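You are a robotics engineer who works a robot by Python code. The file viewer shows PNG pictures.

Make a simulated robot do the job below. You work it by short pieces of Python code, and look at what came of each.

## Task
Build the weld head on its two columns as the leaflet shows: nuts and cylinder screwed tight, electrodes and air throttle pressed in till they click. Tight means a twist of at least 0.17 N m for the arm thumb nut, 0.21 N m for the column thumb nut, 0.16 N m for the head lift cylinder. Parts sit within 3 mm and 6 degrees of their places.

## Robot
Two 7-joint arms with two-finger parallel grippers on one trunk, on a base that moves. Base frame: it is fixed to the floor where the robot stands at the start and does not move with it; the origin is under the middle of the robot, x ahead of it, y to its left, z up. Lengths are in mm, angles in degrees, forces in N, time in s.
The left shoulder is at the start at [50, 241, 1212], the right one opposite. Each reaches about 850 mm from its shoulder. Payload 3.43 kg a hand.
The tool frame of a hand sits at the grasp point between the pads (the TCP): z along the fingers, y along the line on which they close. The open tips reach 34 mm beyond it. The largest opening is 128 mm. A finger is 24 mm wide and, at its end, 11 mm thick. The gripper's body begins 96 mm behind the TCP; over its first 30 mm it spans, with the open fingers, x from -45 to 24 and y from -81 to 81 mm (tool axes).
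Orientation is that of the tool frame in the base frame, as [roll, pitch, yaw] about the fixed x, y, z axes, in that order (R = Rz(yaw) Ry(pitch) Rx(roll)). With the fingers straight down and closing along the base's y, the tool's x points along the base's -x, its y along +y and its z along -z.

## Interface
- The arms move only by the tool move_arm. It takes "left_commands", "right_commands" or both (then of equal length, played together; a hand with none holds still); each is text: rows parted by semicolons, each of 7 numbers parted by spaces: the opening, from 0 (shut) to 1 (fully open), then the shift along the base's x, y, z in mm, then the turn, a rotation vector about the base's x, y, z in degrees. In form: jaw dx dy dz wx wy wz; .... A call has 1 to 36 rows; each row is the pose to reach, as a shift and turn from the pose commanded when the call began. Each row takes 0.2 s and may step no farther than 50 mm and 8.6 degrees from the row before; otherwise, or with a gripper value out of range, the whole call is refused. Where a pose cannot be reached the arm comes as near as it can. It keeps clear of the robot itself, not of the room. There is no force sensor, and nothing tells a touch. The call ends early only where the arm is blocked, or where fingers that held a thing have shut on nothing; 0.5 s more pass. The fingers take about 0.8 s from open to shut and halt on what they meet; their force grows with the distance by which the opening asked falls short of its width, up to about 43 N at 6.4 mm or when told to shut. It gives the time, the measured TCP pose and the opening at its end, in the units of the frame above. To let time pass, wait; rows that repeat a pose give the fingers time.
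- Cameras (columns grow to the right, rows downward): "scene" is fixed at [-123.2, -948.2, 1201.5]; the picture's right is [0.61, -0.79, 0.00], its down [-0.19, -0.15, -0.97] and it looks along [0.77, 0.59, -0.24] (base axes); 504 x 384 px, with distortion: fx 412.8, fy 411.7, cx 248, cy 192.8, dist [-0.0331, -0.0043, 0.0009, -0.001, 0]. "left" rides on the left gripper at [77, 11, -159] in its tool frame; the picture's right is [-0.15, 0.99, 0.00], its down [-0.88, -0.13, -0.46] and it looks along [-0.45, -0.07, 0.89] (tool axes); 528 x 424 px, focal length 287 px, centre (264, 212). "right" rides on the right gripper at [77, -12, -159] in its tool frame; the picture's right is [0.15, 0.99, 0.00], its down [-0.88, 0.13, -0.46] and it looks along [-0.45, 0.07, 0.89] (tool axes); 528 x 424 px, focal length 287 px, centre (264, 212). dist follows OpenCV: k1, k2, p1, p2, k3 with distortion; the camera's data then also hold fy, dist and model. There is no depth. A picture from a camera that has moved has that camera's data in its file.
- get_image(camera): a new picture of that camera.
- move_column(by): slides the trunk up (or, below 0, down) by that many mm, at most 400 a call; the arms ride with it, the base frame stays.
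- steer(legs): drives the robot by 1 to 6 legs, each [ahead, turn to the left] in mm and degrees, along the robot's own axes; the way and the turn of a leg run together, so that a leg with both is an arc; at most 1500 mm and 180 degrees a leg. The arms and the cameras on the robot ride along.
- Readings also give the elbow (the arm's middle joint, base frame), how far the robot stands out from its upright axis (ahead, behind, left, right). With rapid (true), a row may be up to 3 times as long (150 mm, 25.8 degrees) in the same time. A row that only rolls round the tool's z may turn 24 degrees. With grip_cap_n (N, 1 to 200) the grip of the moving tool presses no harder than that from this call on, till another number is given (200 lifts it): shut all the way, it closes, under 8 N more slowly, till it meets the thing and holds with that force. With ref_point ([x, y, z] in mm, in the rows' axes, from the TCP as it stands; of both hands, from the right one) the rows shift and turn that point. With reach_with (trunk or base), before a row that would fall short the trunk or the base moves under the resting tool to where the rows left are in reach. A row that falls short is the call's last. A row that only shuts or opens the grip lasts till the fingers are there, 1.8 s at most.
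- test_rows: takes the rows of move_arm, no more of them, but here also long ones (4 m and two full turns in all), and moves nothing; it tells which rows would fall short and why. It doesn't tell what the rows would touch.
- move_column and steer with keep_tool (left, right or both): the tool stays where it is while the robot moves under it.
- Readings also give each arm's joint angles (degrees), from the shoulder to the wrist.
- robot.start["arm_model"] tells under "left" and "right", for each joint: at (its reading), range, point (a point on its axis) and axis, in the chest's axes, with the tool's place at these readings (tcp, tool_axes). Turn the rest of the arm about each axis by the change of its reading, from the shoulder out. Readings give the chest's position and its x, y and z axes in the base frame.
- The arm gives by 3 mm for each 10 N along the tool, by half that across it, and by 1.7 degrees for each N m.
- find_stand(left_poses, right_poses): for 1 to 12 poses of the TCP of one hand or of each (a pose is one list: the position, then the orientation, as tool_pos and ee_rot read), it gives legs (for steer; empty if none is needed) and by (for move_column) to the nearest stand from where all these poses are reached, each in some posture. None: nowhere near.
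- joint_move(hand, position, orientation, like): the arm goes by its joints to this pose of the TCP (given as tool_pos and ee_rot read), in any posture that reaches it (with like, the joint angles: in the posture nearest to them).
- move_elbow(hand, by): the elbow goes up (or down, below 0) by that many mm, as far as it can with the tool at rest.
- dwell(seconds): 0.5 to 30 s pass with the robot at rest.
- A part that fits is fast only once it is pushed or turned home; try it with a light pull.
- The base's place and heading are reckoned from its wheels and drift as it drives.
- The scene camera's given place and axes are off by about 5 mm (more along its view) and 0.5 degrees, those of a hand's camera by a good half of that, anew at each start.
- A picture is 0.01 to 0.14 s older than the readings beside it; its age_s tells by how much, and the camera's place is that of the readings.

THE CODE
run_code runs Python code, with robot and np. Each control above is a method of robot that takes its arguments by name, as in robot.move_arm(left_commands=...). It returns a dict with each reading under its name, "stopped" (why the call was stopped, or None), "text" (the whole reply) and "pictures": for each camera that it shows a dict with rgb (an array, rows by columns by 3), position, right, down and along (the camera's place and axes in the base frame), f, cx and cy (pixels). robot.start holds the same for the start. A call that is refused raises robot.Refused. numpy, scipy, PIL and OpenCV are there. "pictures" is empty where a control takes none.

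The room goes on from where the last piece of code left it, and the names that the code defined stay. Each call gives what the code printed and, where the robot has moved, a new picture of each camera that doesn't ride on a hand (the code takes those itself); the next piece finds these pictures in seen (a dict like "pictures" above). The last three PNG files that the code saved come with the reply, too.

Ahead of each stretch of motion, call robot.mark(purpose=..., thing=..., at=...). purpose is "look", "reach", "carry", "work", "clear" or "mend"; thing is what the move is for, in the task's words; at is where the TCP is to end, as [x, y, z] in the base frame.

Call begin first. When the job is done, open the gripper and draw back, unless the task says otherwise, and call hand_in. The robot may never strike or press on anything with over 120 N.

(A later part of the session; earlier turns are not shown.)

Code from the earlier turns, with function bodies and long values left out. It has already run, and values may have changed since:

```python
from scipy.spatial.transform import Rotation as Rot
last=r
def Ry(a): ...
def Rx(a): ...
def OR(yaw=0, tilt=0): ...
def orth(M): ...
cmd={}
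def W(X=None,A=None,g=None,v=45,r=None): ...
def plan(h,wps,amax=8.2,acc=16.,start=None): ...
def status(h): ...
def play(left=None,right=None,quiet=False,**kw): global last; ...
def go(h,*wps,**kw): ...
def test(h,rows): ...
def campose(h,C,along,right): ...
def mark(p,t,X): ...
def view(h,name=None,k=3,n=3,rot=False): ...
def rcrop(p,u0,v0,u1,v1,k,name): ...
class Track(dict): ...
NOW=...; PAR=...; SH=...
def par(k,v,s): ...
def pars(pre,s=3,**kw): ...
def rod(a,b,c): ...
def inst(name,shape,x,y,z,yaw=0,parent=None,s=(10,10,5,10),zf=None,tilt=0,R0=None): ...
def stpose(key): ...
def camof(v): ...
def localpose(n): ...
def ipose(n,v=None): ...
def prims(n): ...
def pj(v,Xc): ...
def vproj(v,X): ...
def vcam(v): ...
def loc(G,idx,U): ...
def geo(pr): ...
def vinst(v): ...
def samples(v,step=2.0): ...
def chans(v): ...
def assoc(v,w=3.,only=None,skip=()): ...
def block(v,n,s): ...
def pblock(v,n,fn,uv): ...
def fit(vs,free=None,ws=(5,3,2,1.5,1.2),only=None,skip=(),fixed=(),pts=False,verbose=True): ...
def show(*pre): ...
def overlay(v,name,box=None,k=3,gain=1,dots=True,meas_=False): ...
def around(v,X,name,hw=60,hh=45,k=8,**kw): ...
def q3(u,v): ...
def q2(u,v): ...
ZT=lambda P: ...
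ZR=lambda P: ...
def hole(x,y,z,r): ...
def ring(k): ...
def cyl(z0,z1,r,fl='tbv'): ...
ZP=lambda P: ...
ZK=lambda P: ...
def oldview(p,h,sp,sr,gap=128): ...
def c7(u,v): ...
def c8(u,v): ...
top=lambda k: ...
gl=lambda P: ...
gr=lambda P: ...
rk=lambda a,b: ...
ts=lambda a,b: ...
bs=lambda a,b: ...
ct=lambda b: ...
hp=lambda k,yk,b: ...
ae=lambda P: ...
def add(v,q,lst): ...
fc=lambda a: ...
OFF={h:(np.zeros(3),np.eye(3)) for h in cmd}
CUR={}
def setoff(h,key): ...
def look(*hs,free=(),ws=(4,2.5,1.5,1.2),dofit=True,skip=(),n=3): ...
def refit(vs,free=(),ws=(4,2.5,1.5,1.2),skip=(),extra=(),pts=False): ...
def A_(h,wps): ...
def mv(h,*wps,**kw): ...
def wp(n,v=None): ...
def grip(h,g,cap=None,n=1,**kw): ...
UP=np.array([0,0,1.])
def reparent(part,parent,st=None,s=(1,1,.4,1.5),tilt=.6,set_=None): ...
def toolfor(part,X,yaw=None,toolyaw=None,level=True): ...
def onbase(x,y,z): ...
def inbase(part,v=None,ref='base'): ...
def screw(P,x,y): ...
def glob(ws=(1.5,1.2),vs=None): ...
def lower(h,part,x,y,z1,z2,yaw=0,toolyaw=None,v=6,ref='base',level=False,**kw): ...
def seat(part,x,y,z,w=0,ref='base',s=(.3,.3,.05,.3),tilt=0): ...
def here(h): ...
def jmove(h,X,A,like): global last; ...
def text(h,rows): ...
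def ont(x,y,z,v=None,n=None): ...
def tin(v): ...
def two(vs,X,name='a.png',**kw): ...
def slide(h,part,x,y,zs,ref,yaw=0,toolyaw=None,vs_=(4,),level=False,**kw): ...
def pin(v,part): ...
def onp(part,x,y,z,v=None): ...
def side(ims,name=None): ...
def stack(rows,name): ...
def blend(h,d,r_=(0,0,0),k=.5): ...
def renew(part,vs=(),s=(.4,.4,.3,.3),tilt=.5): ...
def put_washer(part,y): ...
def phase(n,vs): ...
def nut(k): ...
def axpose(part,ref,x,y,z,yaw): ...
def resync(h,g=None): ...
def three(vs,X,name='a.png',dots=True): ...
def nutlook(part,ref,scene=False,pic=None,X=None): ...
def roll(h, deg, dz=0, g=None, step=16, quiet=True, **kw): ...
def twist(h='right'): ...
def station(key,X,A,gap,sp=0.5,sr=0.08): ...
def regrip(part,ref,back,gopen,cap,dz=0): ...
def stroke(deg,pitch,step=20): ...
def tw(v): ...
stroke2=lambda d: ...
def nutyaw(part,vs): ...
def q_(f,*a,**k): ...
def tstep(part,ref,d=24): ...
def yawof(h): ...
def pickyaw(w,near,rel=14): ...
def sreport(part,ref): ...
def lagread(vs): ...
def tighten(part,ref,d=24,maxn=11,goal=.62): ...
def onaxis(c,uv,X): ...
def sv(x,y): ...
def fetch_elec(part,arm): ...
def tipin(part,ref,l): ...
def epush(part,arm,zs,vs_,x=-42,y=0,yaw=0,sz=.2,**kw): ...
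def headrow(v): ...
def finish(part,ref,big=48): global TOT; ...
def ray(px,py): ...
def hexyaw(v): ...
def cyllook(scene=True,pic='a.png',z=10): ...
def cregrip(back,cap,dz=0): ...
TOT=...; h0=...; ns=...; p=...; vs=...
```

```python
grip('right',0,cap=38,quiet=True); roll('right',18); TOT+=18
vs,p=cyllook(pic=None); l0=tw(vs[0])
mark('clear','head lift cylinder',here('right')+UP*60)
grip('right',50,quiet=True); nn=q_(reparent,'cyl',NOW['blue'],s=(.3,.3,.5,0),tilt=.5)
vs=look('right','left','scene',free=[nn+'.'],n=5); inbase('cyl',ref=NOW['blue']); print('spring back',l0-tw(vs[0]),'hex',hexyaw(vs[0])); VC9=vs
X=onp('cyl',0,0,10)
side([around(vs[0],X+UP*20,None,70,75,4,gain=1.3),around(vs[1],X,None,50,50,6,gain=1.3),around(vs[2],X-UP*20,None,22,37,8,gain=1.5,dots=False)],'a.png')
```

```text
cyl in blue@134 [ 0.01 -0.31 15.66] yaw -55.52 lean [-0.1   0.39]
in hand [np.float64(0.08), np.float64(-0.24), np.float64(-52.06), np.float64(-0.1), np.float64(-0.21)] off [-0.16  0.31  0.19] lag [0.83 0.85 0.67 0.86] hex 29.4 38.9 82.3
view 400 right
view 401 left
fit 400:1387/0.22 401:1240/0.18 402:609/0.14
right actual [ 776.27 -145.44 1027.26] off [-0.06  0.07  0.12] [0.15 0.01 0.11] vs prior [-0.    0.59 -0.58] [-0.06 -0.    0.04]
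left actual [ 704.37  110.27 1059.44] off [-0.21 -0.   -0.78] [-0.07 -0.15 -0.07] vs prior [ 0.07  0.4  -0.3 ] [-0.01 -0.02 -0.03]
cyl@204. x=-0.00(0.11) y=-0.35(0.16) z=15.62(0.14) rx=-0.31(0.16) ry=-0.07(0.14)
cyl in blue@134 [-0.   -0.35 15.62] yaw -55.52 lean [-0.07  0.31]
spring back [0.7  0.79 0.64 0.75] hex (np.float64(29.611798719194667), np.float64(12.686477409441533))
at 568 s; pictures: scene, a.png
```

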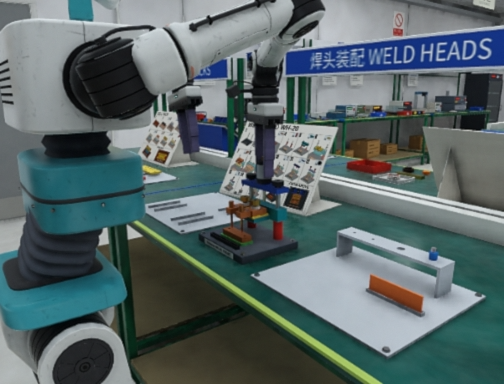

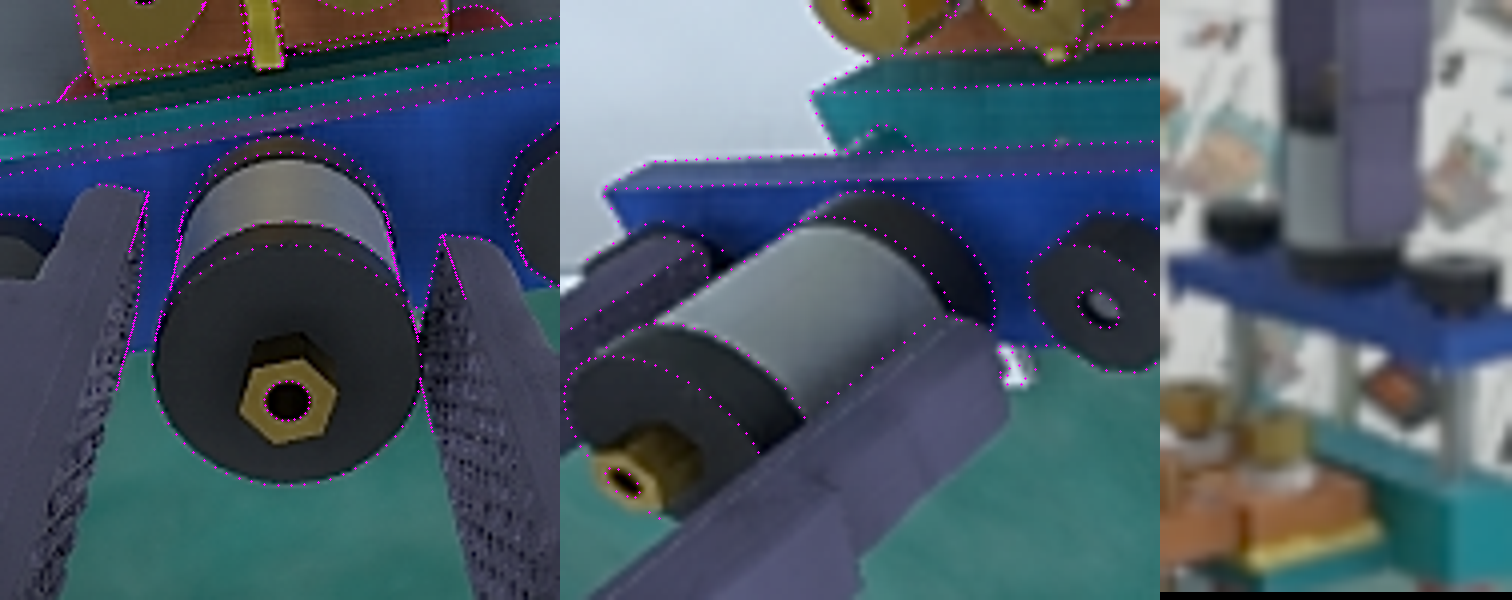

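```python
pt,_=wp(NOW['thr']); X0=here('right'); print(yawof('right'),pt)
wps=[W(X0+UP*58,v=25,r=12),W([812,-320,1080],OR(-40),g=32,r=50),W(pt+UP*(35.5+32),OR(-64))]
rows=plan('right',A_('right',wps)); test('right',rows)
mark('reach','air throttle',pt+UP*35.5)
play(right=rows)
n=renew('thr',s=(1,1,.1,0),tilt=0)
vs=look('right','left','scene',free=[n+'.',NOW['cyl']+'.'],n=6); VT1=vs; inbase('cyl',ref=NOW['blue'])
print('teal top',onp('teal',0,0,0),{k:round(float(v),2) for k,v in PAR.items() if k[:2]=='T.'})
side([around(vs[0],pt+UP*10,None,60,60,5,gain=1.1),around(vs[1],onp('cyl',0,0,10),None,75,75,4,gain=1.3),around(vs[2],onp('cyl',0,0,-10),None,30,37,8,gain=1.5,dots=False)],'a.png')
```

```text
-18.029461617418615 [ 856.6  -564.59  887.65]
right 15 every row is in reach
right cmd [ 856.66 -564.66  955.02] err [ 1.58 -0.51 -0.72] fk [ 2.15  0.13 -0.64] rot [ 0.1   0.1  -0.09] gap 30.8 q [ 103.   49. -121.   61.  108.  -76.   72.] chest [ 300.41 -125.14 1217.1 ]
view 403 right
view 404 left
fit 403:493/0.19 404:1294/0.18 405:643/0.14
right actual [ 857.71 -565.56  954.56] off [ 1.05 -0.9  -0.46] [ 0.07  0.2  -0.1 ] vs prior [-0.65 -0.65  0.14] [-0.05  0.09 -0.07]
left actual [ 704.46  110.37 1059.49] off [-0.11  0.11 -0.73] [-0.08 -0.15 -0.07] vs prior [-0.14 -0.48  0.66] [-0.04 -0.01 -0.03]
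thr@205. x=856.87(0.09) y=-564.70(0.12) z=0.02(0.09)
cyl@204. x=0.14(0.14) y=-0.33(0.19) z=15.35(0.15) rx=-0.17(0.22) ry=-0.01(0.20)
cyl in blue@134 [ 0.14 -0.33 15.35] yaw -55.52 lean [-0.01  0.17]
teal top [ 776.8  -145.13  889.6 ] {'T.hx': 15.0, 'T.hy': 71.99, 'T.t': 30.04, 'T.r': 6.2, 'T.sx': 43.99, 'T.sy': 22.0, 'T.sr': 2.98, 'T.sh': 46.0, 'T.tx': 63.71, 'T.ty': 41.75, 'T.tt': 12.02}
at 571 s; pictures: scene, a.png
```

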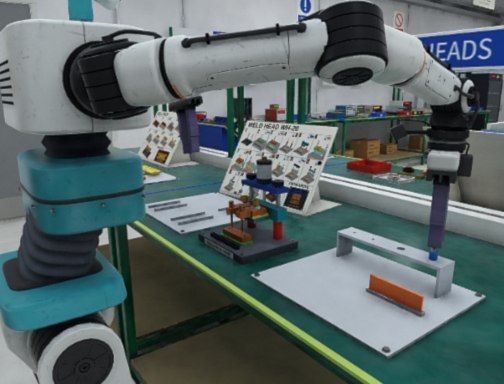

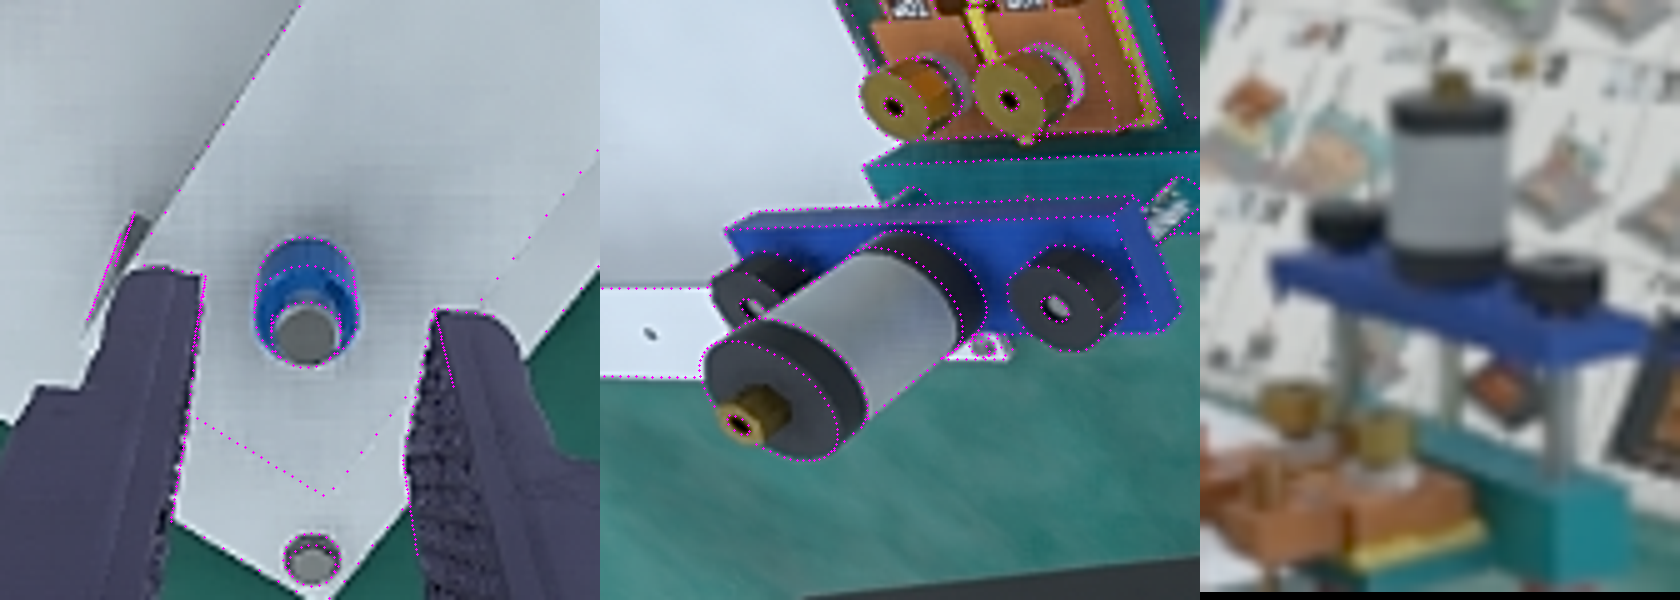

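```python
pt,_=wp(NOW['thr']); blend('right',(.3,-.3,0),(0,0.1,0),k=.35)
mv('right',W(pt+UP*52,OR(-64),v=16,r=3),W(pt+UP*35.8,v=8))
grip('right',0,cap=20)
n=renew('thr',s=(.7,.7,.2,0),tilt=1.5)
v=look('right',free=[n+'.']); VT2=v
n=reparent('thr','right',s=(.7,.3,.5,0),tilt=1.5)
Xp=onp('cyl',0,0,PAR['C.t']+PAR['C.ph'])
mark('carry','air throttle',Xp+UP*40)
X0=here('right'); mv('right',W(X0+UP*10,v=5,r=1),W(X0+UP*24,v=10))
vs=look('right','scene',free=[n+'.'],n=6); VT3=vs
X=onp('thr',0,0,5)
side([around(vs[0],X,None,60,60,5,gain=1.1),around(vs[1],X,None,18,18,16,gain=1.2,dots=False)],'a.png')
```

```text
right cmd [ 856.08 -564.01  923.76] err [ 1.58 -0.29  0.84] fk [ 1.27  0.3  -0.61] rot [ 0.01  0.25 -0.16] gap 30.8 q [  99.   49. -120.   61.  107.  -73.   72.] chest [ 300.32 -125.16 1217.1 ]
right cmd [ 856.08 -564.01  923.76] err [ 1.68 -0.26  0.64] fk [ 1.27  0.3  -0.61] rot [ 0.01  0.25 -0.16] gap 14.5 q [  99.   49. -120.   61.  107.  -73.   72.] chest [ 300.32 -125.16 1217.1 ]
view 406 right
fit 406:422/0.22
right actual [ 856.34 -564.24  923.37] off [ 0.26 -0.23 -0.4 ] [-0.06  0.3  -0.18] vs prior [-0.36 -0.1  -0.25] [-0.05  0.03  0.01]
thr@206. x=856.86(0.28) y=-564.62(0.20) z=0.02(0.20) rx=1.35(0.77) ry=2.40(0.84)
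thr@207 [  0.55   0.42 -35.7 ] 64.15
right cmd [ 856.08 -564.01  947.76] err [-0.43  0.14 -0.86] fk [ 1.34  0.34 -1.11] rot [-0.08  0.21 -0.16] gap 14.5 q [ 103.   49. -122.   62.  108.  -75.   73.] chest [ 300.32 -125.16 1217.1 ]
view 407 right
fit 407:430/0.20 408:637/0.14
right actual [ 856.14 -564.41  946.62] off [ 0.06 -0.4  -1.14] [-0.12  0.27 -0.2 ] vs prior [-0.27 -0.49 -0.55] [-0.02  0.05 -0.06]
thr@207. x=0.62(0.20) y=0.18(0.19) z=-36.10(0.43) rx=0.10(0.66) ry=0.49(0.49)
at 575 s; pictures: scene, a.png
```

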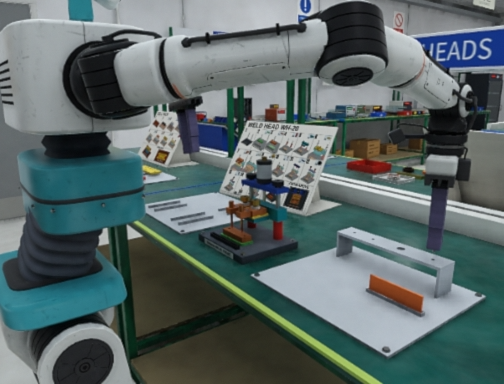

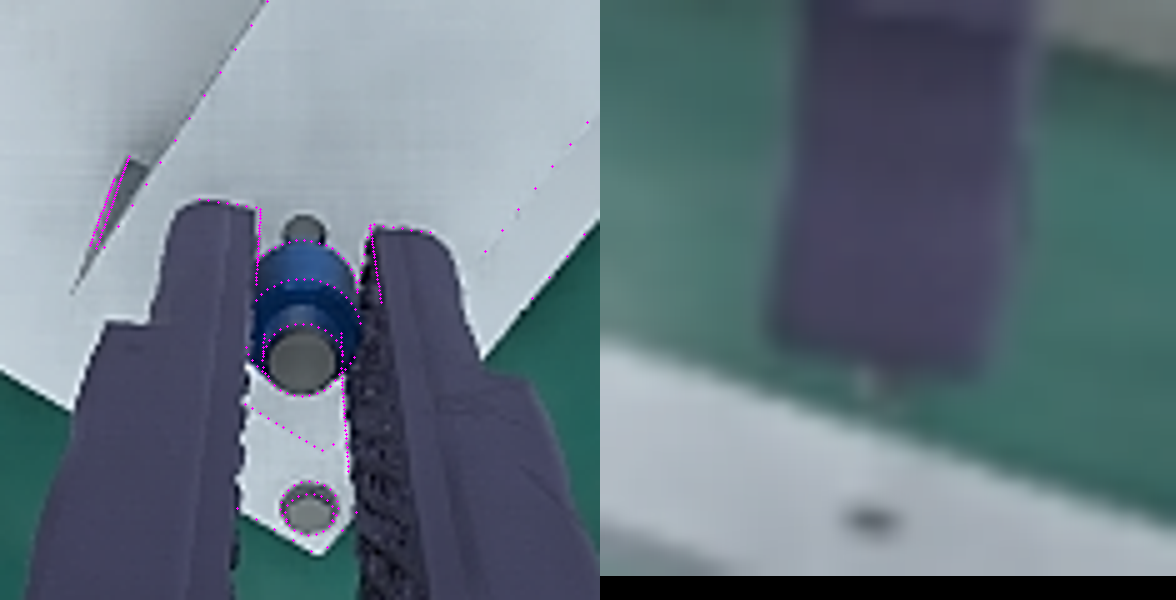

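```python
blend('right',(0,0,0),(0.1,0,0),k=.9)
T,A=toolfor('thr',Xp+UP*14,toolyaw=-64,level=False); print(T)
wps=[W([854,-550,985],v=28,r=30),W([795,-240,1102],v=28,r=40),W([T[0]+3,T[1]-14,1102],A,v=28,r=10),W(T,A,v=10)]
rows=plan('right',A_('right',wps),acc=10); test('right',rows)
play(right=rows)
par('H.r',2.8,.3); par('H.l',8,1)
SH['thr']=lambda P:[cyl(0,P['H.t'],P['H.R']),cyl(P['H.t'],P['H.t']+P['H.kh'],P['H.kr'],'tv'),cyl(-P['H.l'],0,P['H.r'],'v')]
n=renew('thr',s=(.4,.2,.4,0),tilt=1)
vs=look('right','left','scene',free=[n+'.'],n=6); VT4=vs
inst('port','blue',*onp('cyl',0,0,PAR['C.t']+PAR['C.ph']),0,s=(0,0,0,0)); NOW.pop('port',None)
inbase('thr',ref='port'); tipin('thr','port',8)
three(vs,Xp+UP*10)
```

```text
[ 775.78 -145.02 1090.01]
right 21 every row is in reach
right cmd [ 775.78 -144.98 1090.13] err [ 0.78 -0.11 -0.23] fk [ 1.29 -0.71  0.46] rot [-0.01  0.21 -0.12] gap 14.5 q [ 118.   11. -110.   81.  120.  -82.  127.] chest [ 300.21 -125.83 1219.6 ]
view 409 right
view 410 left
fit 409:768/0.23 410:1314/0.18 411:635/0.13
right actual [ 776.56 -145.98 1090.51] off [ 0.78 -0.99  0.39] [-0.03  0.21 -0.15] vs prior [ 0.11 -0.23  0.14] [-0.02  0.06 -0.01]
left actual [ 704.52  110.21 1059.55] off [-0.05 -0.05 -0.67] [-0.05 -0.13 -0.09] vs prior [-0.12 -0.17 -0.46] [-0.01  0.03 -0.05]
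thr@208. x=0.55(0.15) y=0.02(0.10) z=-36.08(0.20) rx=0.53(0.44) ry=0.78(0.45)
thr in port [ 0.48 -1.02 14.52] yaw 0.02 lean [ 0.05 -0.83]
tip in port [ 0.47 -0.9   6.52]
at 580 s; pictures: scene, a.png
```

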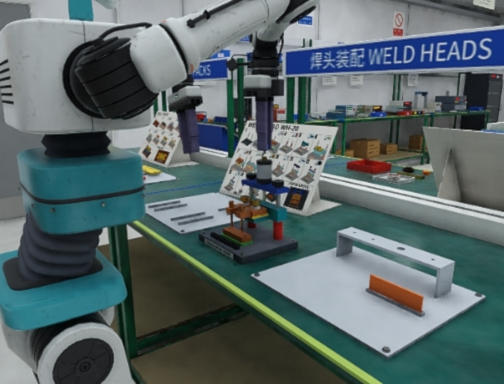

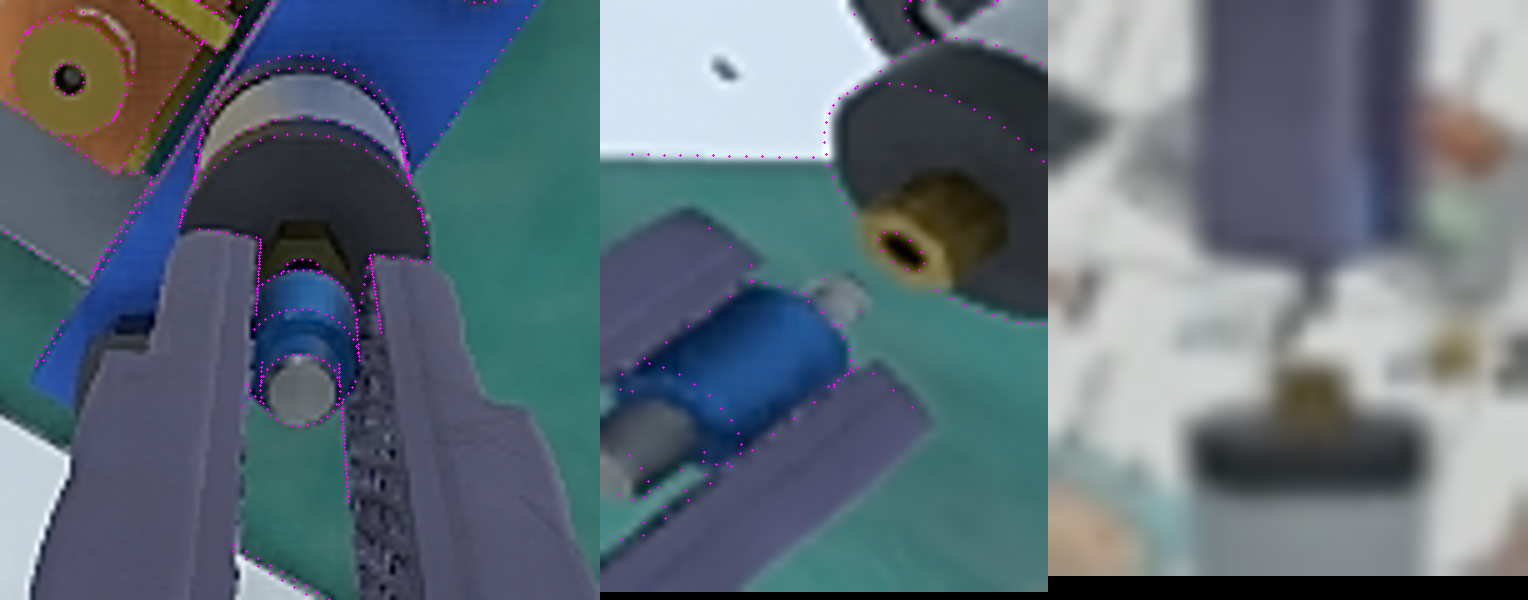

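```python
refit(VT4,[NOW['thr']+'.',NOW['cyl']+'.'],ws=(1.5,1.2,1.2),extra=VT1[1:]+VC9)
Xp=onp('cyl',0,0,PAR['C.t']+PAR['C.ph']); print(Xp)
inst('port','blue',*Xp,0,s=(0,0,0,0)); NOW.pop('port',None); tipin('thr','port',8)
FREE=OFF['right']
def tpush(zs,vs_,x=0,y=0,pic='a.png',**kw):
    OFF['right']=FREE
    mv('right',*[W(*toolfor('thr',Xp+[x,y,z],toolyaw=-64,level=False),v=v_,r=1) for z,v_ in zip(zs,vs_)],quiet=True,**kw)
    n=renew('thr',s=(.3,.2,.4,0),tilt=1.)
    vs=q_(look,'right','left','scene',free=[n+'.'],n=5); print('asked',zs[-1],end=' '); p=inbase('thr',ref='port')
    print('  in hand %.2f'%PAR[n+'.z'],'give',OFF['right'][0]-FREE[0],'gap',last['right_finger_gap'])
    three(vs,Xp+UP*5,pic); return vs,p
vs,p=tpush((10,4),(2.5,2))
```

```text
fit 409:768/0.22 410:1312/0.18 411:633/0.13 404:1292/0.18 405:642/0.14 400:1387/0.23 401:1233/0.18 402:608/0.14
right actual [ 776.52 -145.95 1090.5 ] off [ 0.74 -0.97  0.38] [-0.04  0.2  -0.15] vs prior [ 0.07 -0.21  0.13] [-0.02  0.05 -0.01]
left actual [ 704.5   110.22 1059.54] off [-0.07 -0.05 -0.68] [-0.05 -0.14 -0.09] vs prior [-0.13 -0.16 -0.47] [-0.01  0.02 -0.05]
thr@208. x=0.54(0.14) y=0.04(0.10) z=-36.06(0.20) rx=0.54(0.44) ry=0.78(0.44)
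cyl@204. x=0.05(0.08) y=-0.25(0.11) z=15.44(0.07) rx=-0.23(0.11) ry=-0.01(0.10)
[ 776.13 -145.36 1039.99]
tip in port [ 0.54 -1.03  6.45]
asked 4 thr in port [-0.01  0.25  4.57] yaw 0.00 lean [ 1.2  -3.13]
  in hand -35.84 give [-0.04  0.33  0.35] gap 14.5
at 581 s; pictures: scene, a.png
```

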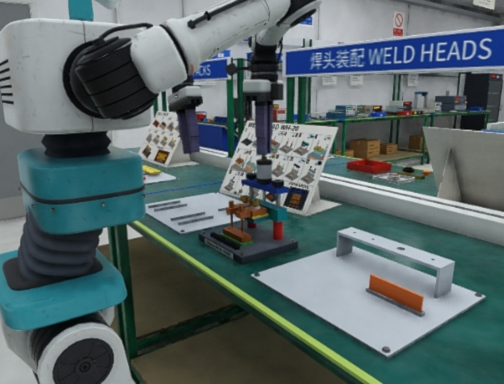

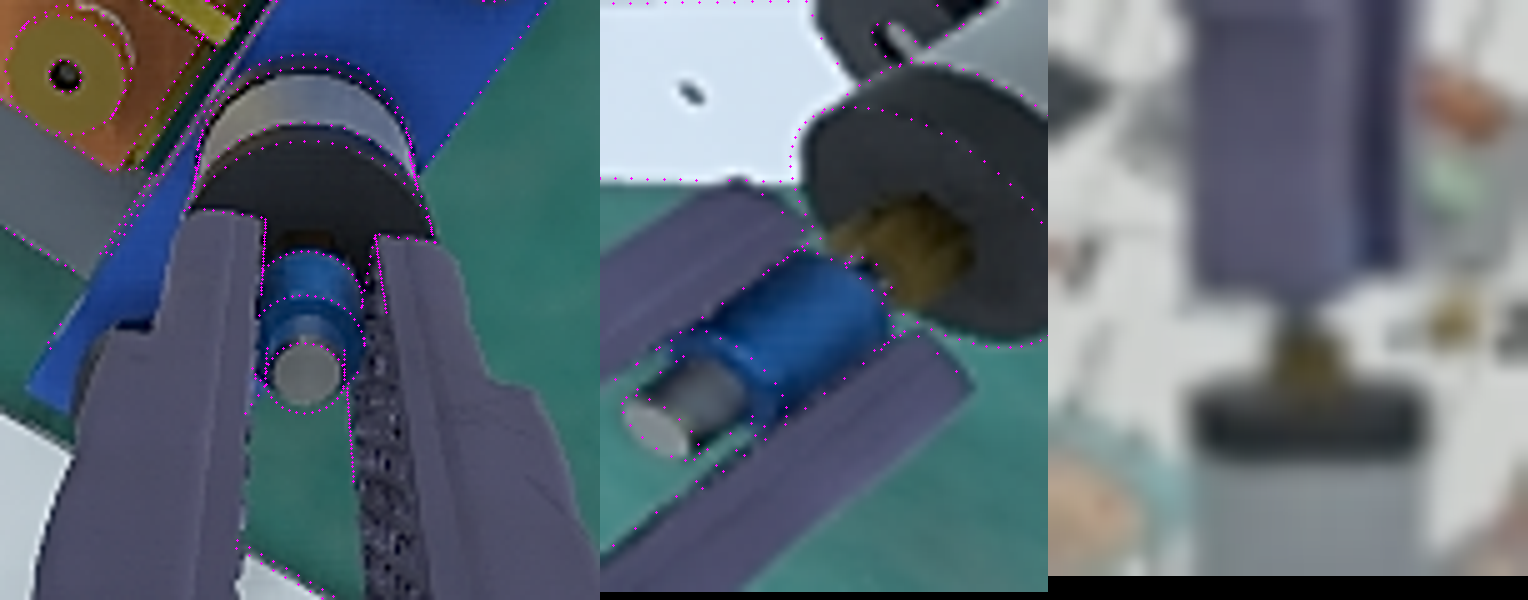

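```python
from PIL import Image
def crop(v,box,k=10,gain=1.4):
    x0,y0,x1,y1=box; im=np.clip(v['rgb'][y0:y1,x0:x1].astype(float)*gain,0,255).astype(np.uint8); return Image.fromarray(im).resize(((x1-x0)*k,(y1-y0)*k),Image.BICUBIC)
Rc,C=camof(vs[0])[:2]; q=(onp('thr',0,0,10)-C)@Rc; cx_,cy_=int(264+287*q[0]/q[2]),int(212+287*q[1]/q[2])
box=(cx_-20,cy_-25,cx_+20,cy_+25)
side([crop(VT3[0],box,12),crop(VT4[0],box,12),crop(vs[0],box,12)],'a.png')
show(NOW['thr']+'.'); tipin('thr','port',8)
```

```text
thr@209. x=0.51(0.14) y=0.09(0.14) z=-35.84(0.20) rx=0.38(0.53) ry=3.53(0.45)
tip in port [-0.18  0.69 -3.42]
at 581 s; pictures: a.png
```

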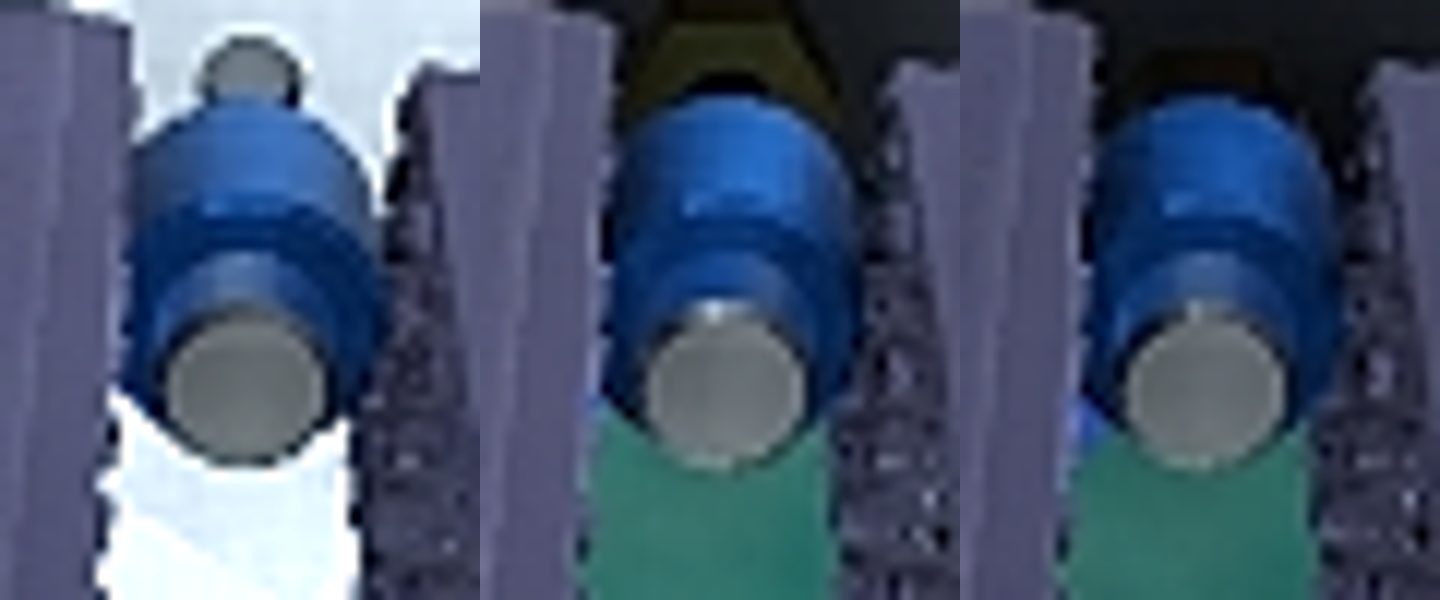

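```python
VT5=vs
n=VT4[0]['inst'][list(NOW).index('thr')]; old=NOW['thr']; NOW['thr']=n; print(n,old)
for v in VT5: v['inst']=[n if k==old else k for k in v['inst']]
par(n+'.rx',0,.3); par(n+'.ry',0,.5); par('H.kr',4.9,.3); par('H.kh',8,.7); par('H.t',14,.5); par('H.R',7.9,.2)
refit(VT5,[n+'.','H.k','H.t','H.R'],ws=(1.5,1.2,1.2),extra=VT4+VT1[:1]); inbase('thr',ref='port')
def tpush(zs,vs_,x=0,y=0,pic='a.png',**kw):
    OFF['right']=FREE
    mv('right',*[W(*toolfor('thr',Xp+[x,y,z],toolyaw=-64,level=False),v=v_,r=1) for z,v_ in zip(zs,vs_)],quiet=True,**kw)
    n=renew('thr',s=(.2,.1,.4,0),tilt=.2)
    vs=q_(look,'right','left','scene',free=[n+'.'],n=5,ws=(2.5,1.5,1.2,1.2)); print('asked',zs[-1],end=' '); p=inbase('thr',ref='port')
    print('  in hand %.2f'%PAR[n+'.z'],'give',OFF['right'][0]-FREE[0],'gap',last['right_finger_gap'])
    three(vs,Xp+UP*5,pic); return vs,p
vs,p=tpush((-1.5,),(1.5,),grip_cap_n=38); VT6=vs
```

```text
thr@208 thr@209
fit 412:801/0.22 413:1293/0.18 414:627/0.13 409:769/0.23 410:1310/0.18 411:633/0.13 403:491/0.18
right actual [ 775.83 -144.55 1080.5 ] off [ 0.72 -0.63  0.82] [-0.25  0.22 -0.33] vs prior [0.2  0.49 0.53] [-0.01  0.07  0.01]
left actual [ 704.55  110.19 1059.34] off [-0.02 -0.08 -0.88] [-0.05 -0.13 -0.07] vs prior [-0.28 -0.09 -0.55] [-0.02  0.02 -0.03]
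thr@208. x=0.57(0.11) y=-0.04(0.08) z=-35.96(0.13) rx=0.15(0.24) ry=0.22(0.32)
H.k r=5.03(0.06) h=8.11(0.19)
H.t =14.62(0.17)
H.R =7.86(0.05)
thr in port [-0.09  0.15  4.55] yaw -0.02 lean [-0.03 -0.06]
asked -1.5 thr in port [ 0.1 -0.   0.3] yaw 0.48 lean [-0.58 -0.36]
  in hand -35.78 give [-0.17 -0.08  1.61] gap 14.2
at 582 s; pictures: scene, a.png
```

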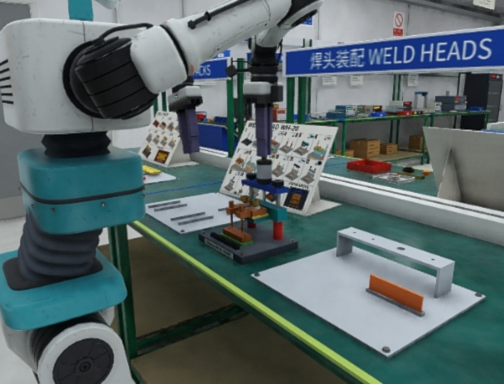

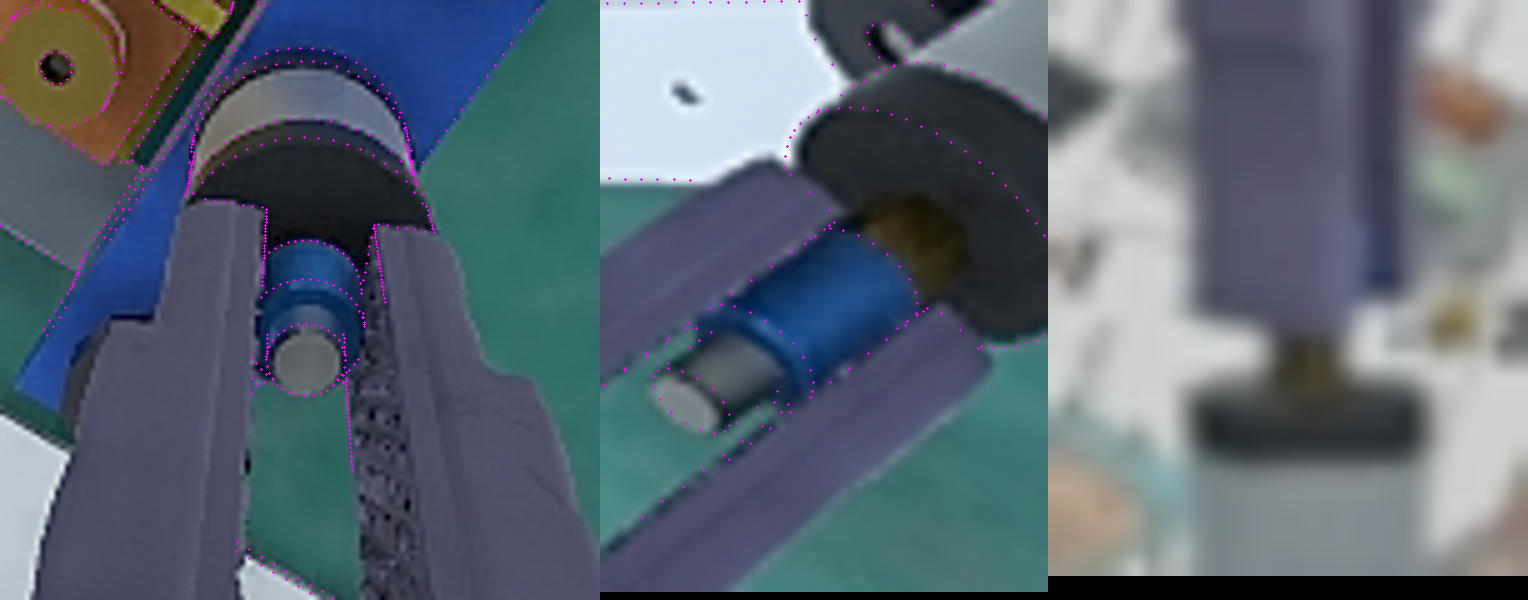

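```python
mark('work','air throttle',Xp+UP*36)
vs,p=tpush((-6.2,),(1.5,)); VT7=vs
```

```text
asked -6.2 thr in port [-0.03  0.06  0.42] yaw 0.46 lean [-0.59 -0.37]
  in hand -35.60 give [-0.33 -0.02  6.44] gap 14.2
at 583 s; pictures: scene, a.png
```

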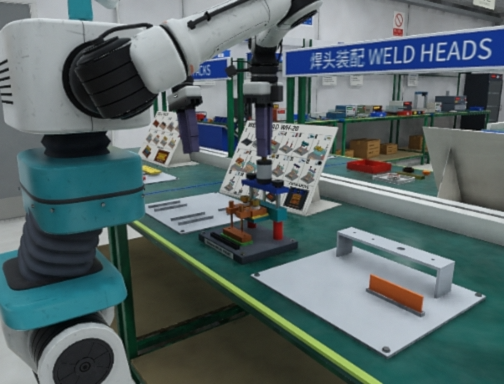

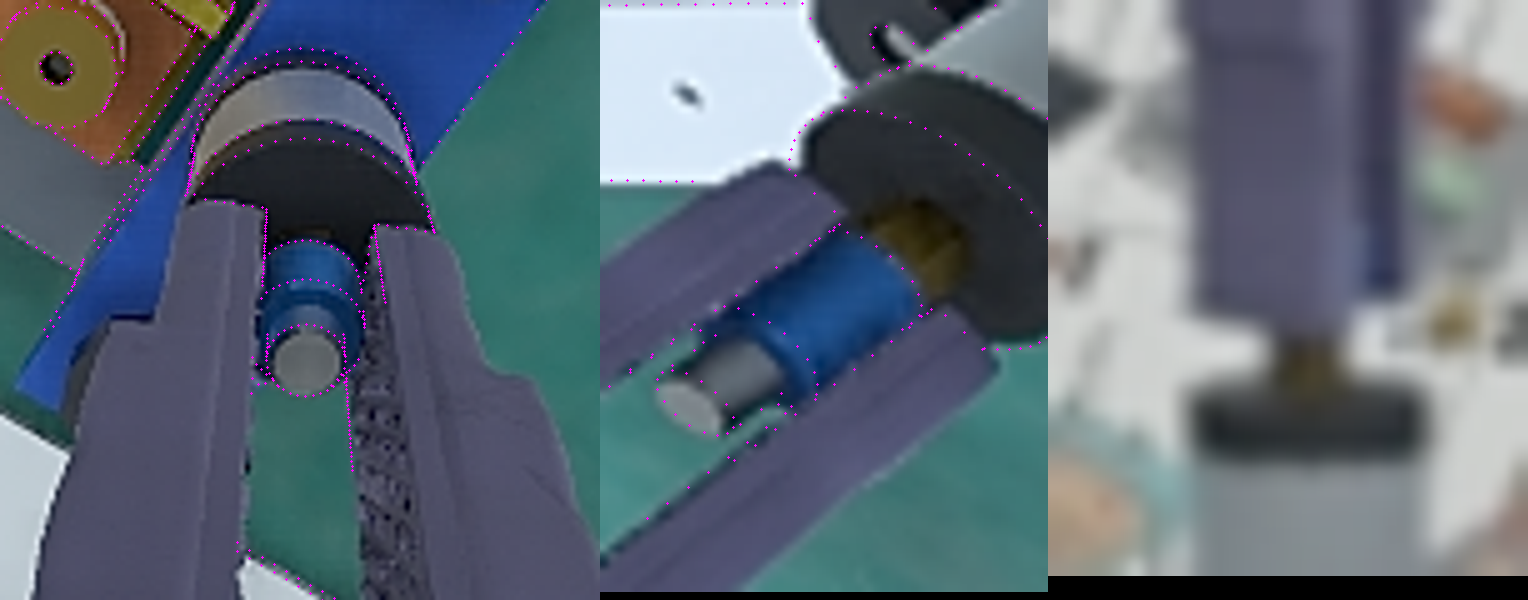

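```python
vs,p=tpush((2.2,),(2,)); VT8=vs
```

```text
asked 2.2 thr in port [0.   0.11 0.59] yaw 0.48 lean [-0.32 -0.29]
  in hand -35.50 give [-0.14  0.07 -1.71] gap 14.2
at 585 s; pictures: scene, a.png
```

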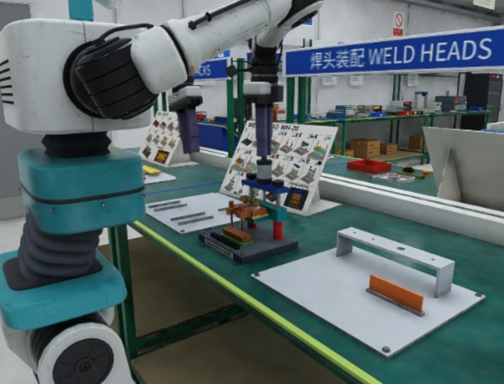

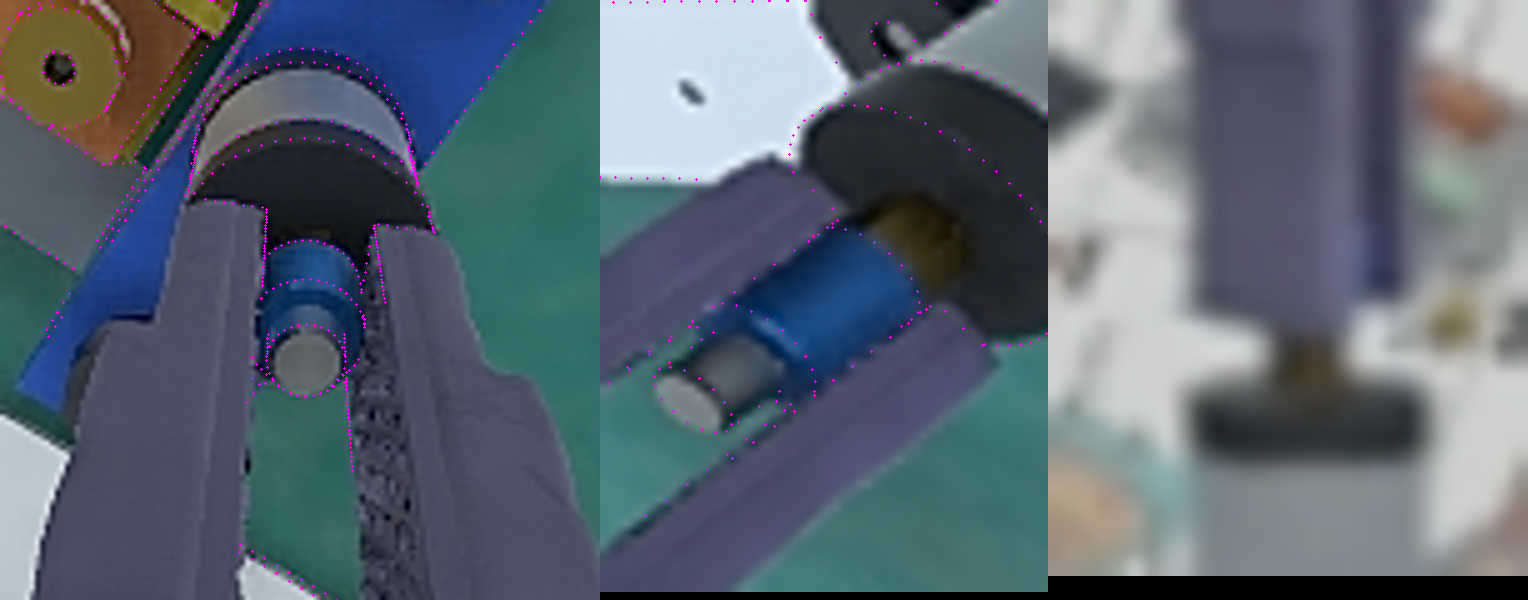

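```python
z0=stpose(CUR['right'])[1][2]
mark('clear','air throttle',here('right')+UP*35)
grip('right',30,quiet=True)
n=q_(reparent,'thr','port',s=(.3,.3,.5,0),tilt=.3)
vs=look('right','left','scene',free=[n+'.'],ws=(2.5,1.5,1.2,1.2)); print('sprang up by',stpose(CUR['right'])[1][2]-z0)
pg,wg=wp(NOW['guard']); X0=here('right'); print(pg,wg)
wps=[W(X0+UP*36,v=20,r=10),W([774,-215,1112],OR(-50),g=50,r=30),W([760,-490,945],OR(-5),g=124,r=40),W(pg+UP*(50+38),OR(0))]
rows=plan('right',A_('right',wps)); test('right',rows)
wps2=wps+[W(pg+UP*50,r=0),W(pg+UP*90),W(onbase(-80,-150,100)),W(onbase(-67,0,85)),W(onbase(-67,0,50))]
test('right',plan('right',A_('right',wps2)))
print({k:round(float(v),2) for k,v in PAR.items() if k[:2]=='B.'})
```

```text
view 424 right
view 425 left
fit 424:872/0.21 425:1303/0.18 426:630/0.14
right actual [ 774.52 -143.92 1076.9 ] off [-0.74  0.01 -0.52] [-0.06 -0.    0.22] vs prior [-0.35  0.58 -0.26] [-0.01  0.07  0.01]
left actual [ 704.37  110.28 1059.64] off [-0.21  0.01 -0.58] [-0.06 -0.15 -0.08] vs prior [-0.66  0.27  0.54] [-0.01  0.03 -0.05]
thr@213. x=0.11(0.09) y=0.09(0.11) z=0.42(0.13) rx=0.07(0.24) ry=0.07(0.23)
sprang up by 0.8119281595443226
[ 756.82 -554.66  825.27] -0.014437153240008058
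right 15 every row is in reach
right 27 every row is in reach
{'B.hx': 84.59, 'B.hy': 99.49, 'B.t': 18.0, 'B.sx': 75.1, 'B.sy': 90.09, 'B.px': -30.99, 'B.py': 33.98, 'B.pr': 2.88, 'B.ph': 18.0, 'B.cx': 54.99, 'B.cy': 54.98, 'B.cr': 5.93, 'B.ch': 120.0, 'B.tr': 3.91, 'B.th': 146.0, 'B.gx': -67.08, 'B.ghx': 5.43, 'B.ghy': 58.46, 'B.gh': 9.71, 'B.sh': 0.69, 'B.c': 0.94}
at 585 s; pictures: scene
```

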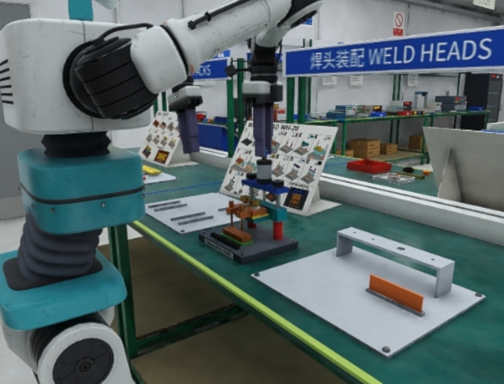

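```python
VT9=vs
for nm,V in (('hover',VT4),('z4',VT5),('-1.5',VT6),('-6.2',VT7),('pull',VT8),('open',VT9)):
    v=V[0]; c=v['cmd']; R_,t=stpose(v['st']['right'])
    print(nm,'cmd',c['X'],'meas',v['meas'][0]-c['X'],'fk',v['fk'][0]-c['X'],'seen',t-c['X'],'rot',Rot.from_matrix(v['fk'][1]@c['A'].T).as_rotvec(degrees=True))
side([around(V[1],Xp+UP*5,None,24,24,10,gain=1.8,dots=False) for V in (VT4,VT8,VT9)],'a.png')
```

```text
hover cmd [ 775.78 -144.98 1090.13] meas [ 0.78 -0.11 -0.23] fk [ 1.29 -0.71  0.46] seen [ 0.74 -0.97  0.38] rot [-0.03  0.11 -0.17]
z4 cmd [ 775.12 -143.92 1079.68] meas [ 0.82 -0.53 -0.38] fk [ 1.21 -1.3   0.65] seen [ 0.72 -0.63  0.82] rot [-0.25  0.18 -0.37]
-1.5 cmd [ 775.17 -143.86 1074.07] meas [ 0.36 -1.65  1.83] fk [ 1.14 -1.03  2.88] seen [ 0.57 -1.05  1.99] rot [ 0.06 -0.25  0.11]
-6.2 cmd [ 775.23 -143.89 1069.19] meas [ 0.21 -1.65  6.71] fk [-1.08 -0.75  6.44] seen [ 0.41 -0.98  6.82] rot [ 0.07 -0.31  0.19]
pull cmd [ 775.25 -143.93 1077.42] meas [ 0.37 -1.55 -1.52] fk [ 1.4  -1.22 -1.38] seen [ 0.6  -0.9  -1.33] rot [ 0.09 -0.09  0.18]
open cmd [ 775.25 -143.93 1077.42] meas [-0.9   0.57  0.48] fk [ 0.5  -0.88 -0.57] seen [-0.74  0.01 -0.52] rot [-0.01 -0.08  0.16]
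at 585 s; pictures: a.png
```

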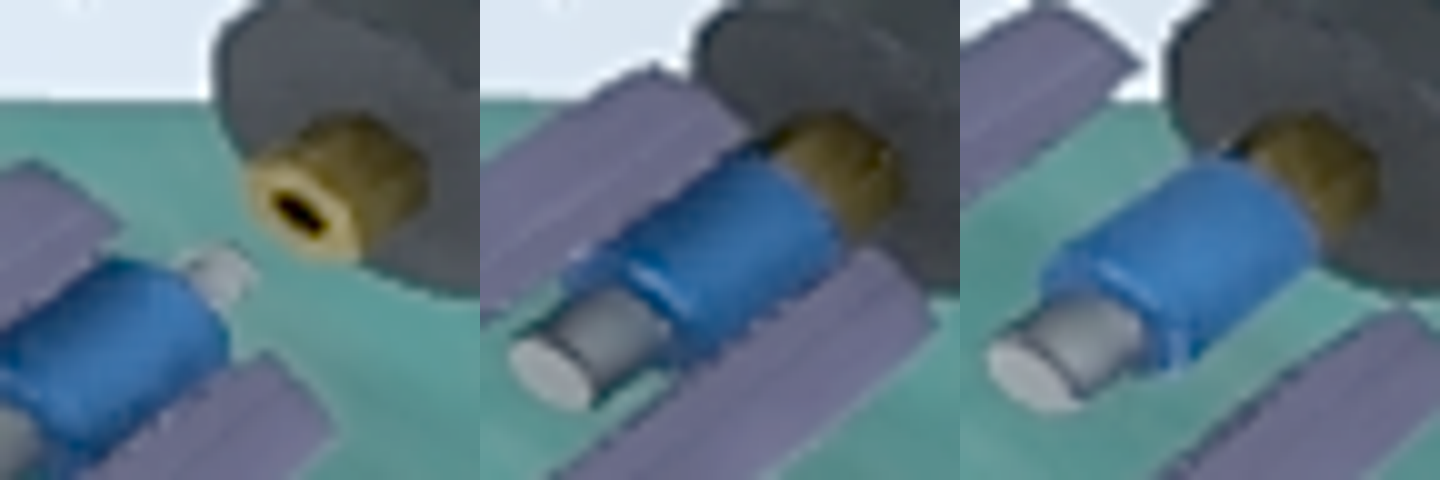

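```python
mark('work','air throttle',Xp+UP*38)
Xt=onp('thr',0,0,0); X0=here('right'); A=cmd['right']['A']; yv=A[:,1]
d=yv*((Xt-X0)@yv); d[2]=0; print(d)
c=cmd['right']; play(right=[(c['X']+d,c['A'],0)],grip_cap_n=30,quiet=True)
va=q_(look,'right','left','scene',free=[renew('thr',s=(.3,.3,.5,0),tilt=.3)+'.'],n=5,ws=(2.5,1.5,1.2,1.2)); inbase('thr',ref='port'); print(OFF['right'][0],last['right_finger_gap'])
c=cmd['right']; play(right=[(c['X']+UP*k,c['A'],0) for k in (1,2.0)],quiet=True)
vb=q_(look,'right','left','scene',free=[renew('thr',s=(.3,.3,2,0),tilt=.3)+'.'],n=5); inbase('thr',ref='port'); print(OFF['right'][0],last['right_finger_gap'])
for nm,V in (('shut',va),('pull',vb)):
    v=V[0]; c=v['cmd']; R_,t=stpose(v['st']['right'])
    print(nm,'cmd',c['X'],'meas',v['meas'][0]-c['X'],'fk',v['fk'][0]-c['X'],'seen',t-c['X'])
side([around(V[1],Xp+UP*5,None,24,24,10,gain=1.8,dots=False) for V in (va,vb)],'a.png')
```

```text
[0.74 0.36 0.  ]
thr in port [0.2  0.15 0.53] yaw 0.48 lean [0.05 0.01]
[-0.21 -0.71 -0.26] 14.9
thr in port [0.34 0.22 2.95] yaw 0.48 lean [ 0.03 -0.02]
[ 0.06 -0.58  0.11] 14.8
shut cmd [ 775.99 -143.57 1077.42] meas [ 0.63 -1.09  0.18] fk [ 0.46 -1.04 -0.65] seen [-0.21 -0.71 -0.26]
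pull cmd [ 775.99 -143.57 1079.42] meas [-0.05 -0.57  0.38] fk [ 0.5  -0.43  0.19] seen [ 0.06 -0.58  0.11]
at 587 s; pictures: scene, a.png
```

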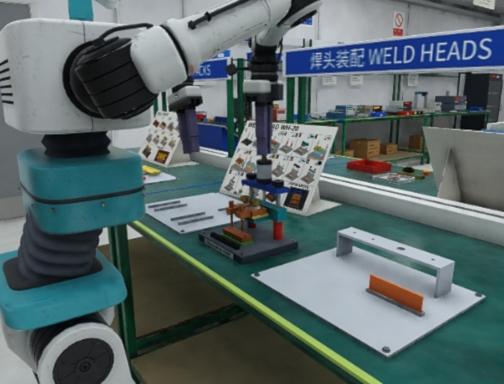

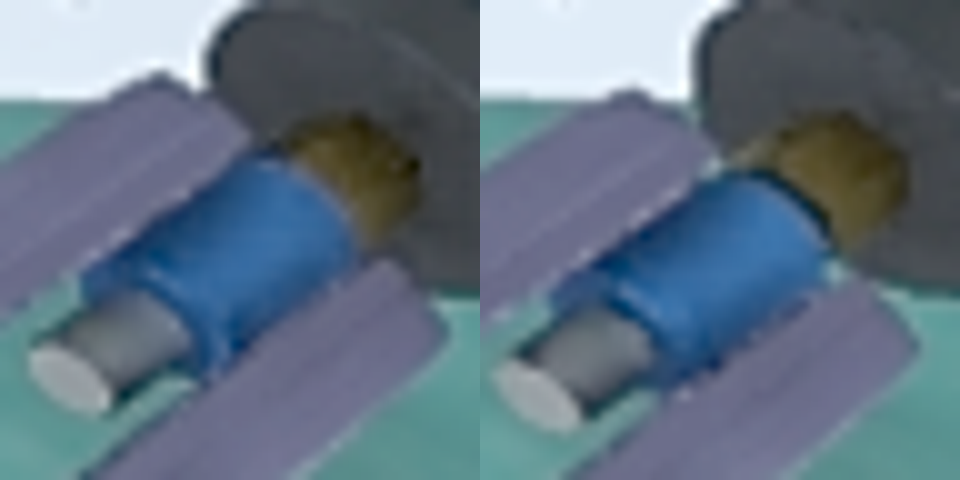

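```python
VTa,VTb=va,vb
n=reparent('thr','right',s=(.2,.1,.3,0),tilt=.2)
mark('mend','air throttle',Xp+UP*36)
FREE=OFF['right']
X0=here('right'); mv('right',W(X0+UP*9,v=4),quiet=True)
vs=q_(look,'right','left','scene',free=[n+'.'],n=5,ws=(2.5,1.5,1.2,1.2)); inbase('thr',ref='port'); print(OFF['right'][0]); VTc=vs
FREE=((FREE[0]+OFF['right'][0])/2,OFF['right'][1])
vs,p=tpush((9,1.0),(2.5,2)); VTd=vs
```

```text
thr@216 [  1.03  -0.21 -36.59] 64.15
thr in port [ 0.8   0.12 11.61] yaw 0.48 lean [-0.15 -0.03]
[ 0.52 -0.69 -0.29]
asked 1.0 thr in port [-0.3   0.24  1.99] yaw 0.01 lean [-0.15  0.02]
  in hand -36.54 give [-0.44  0.25  1.01] gap 14.8
at 589 s; pictures: scene, a.png
```

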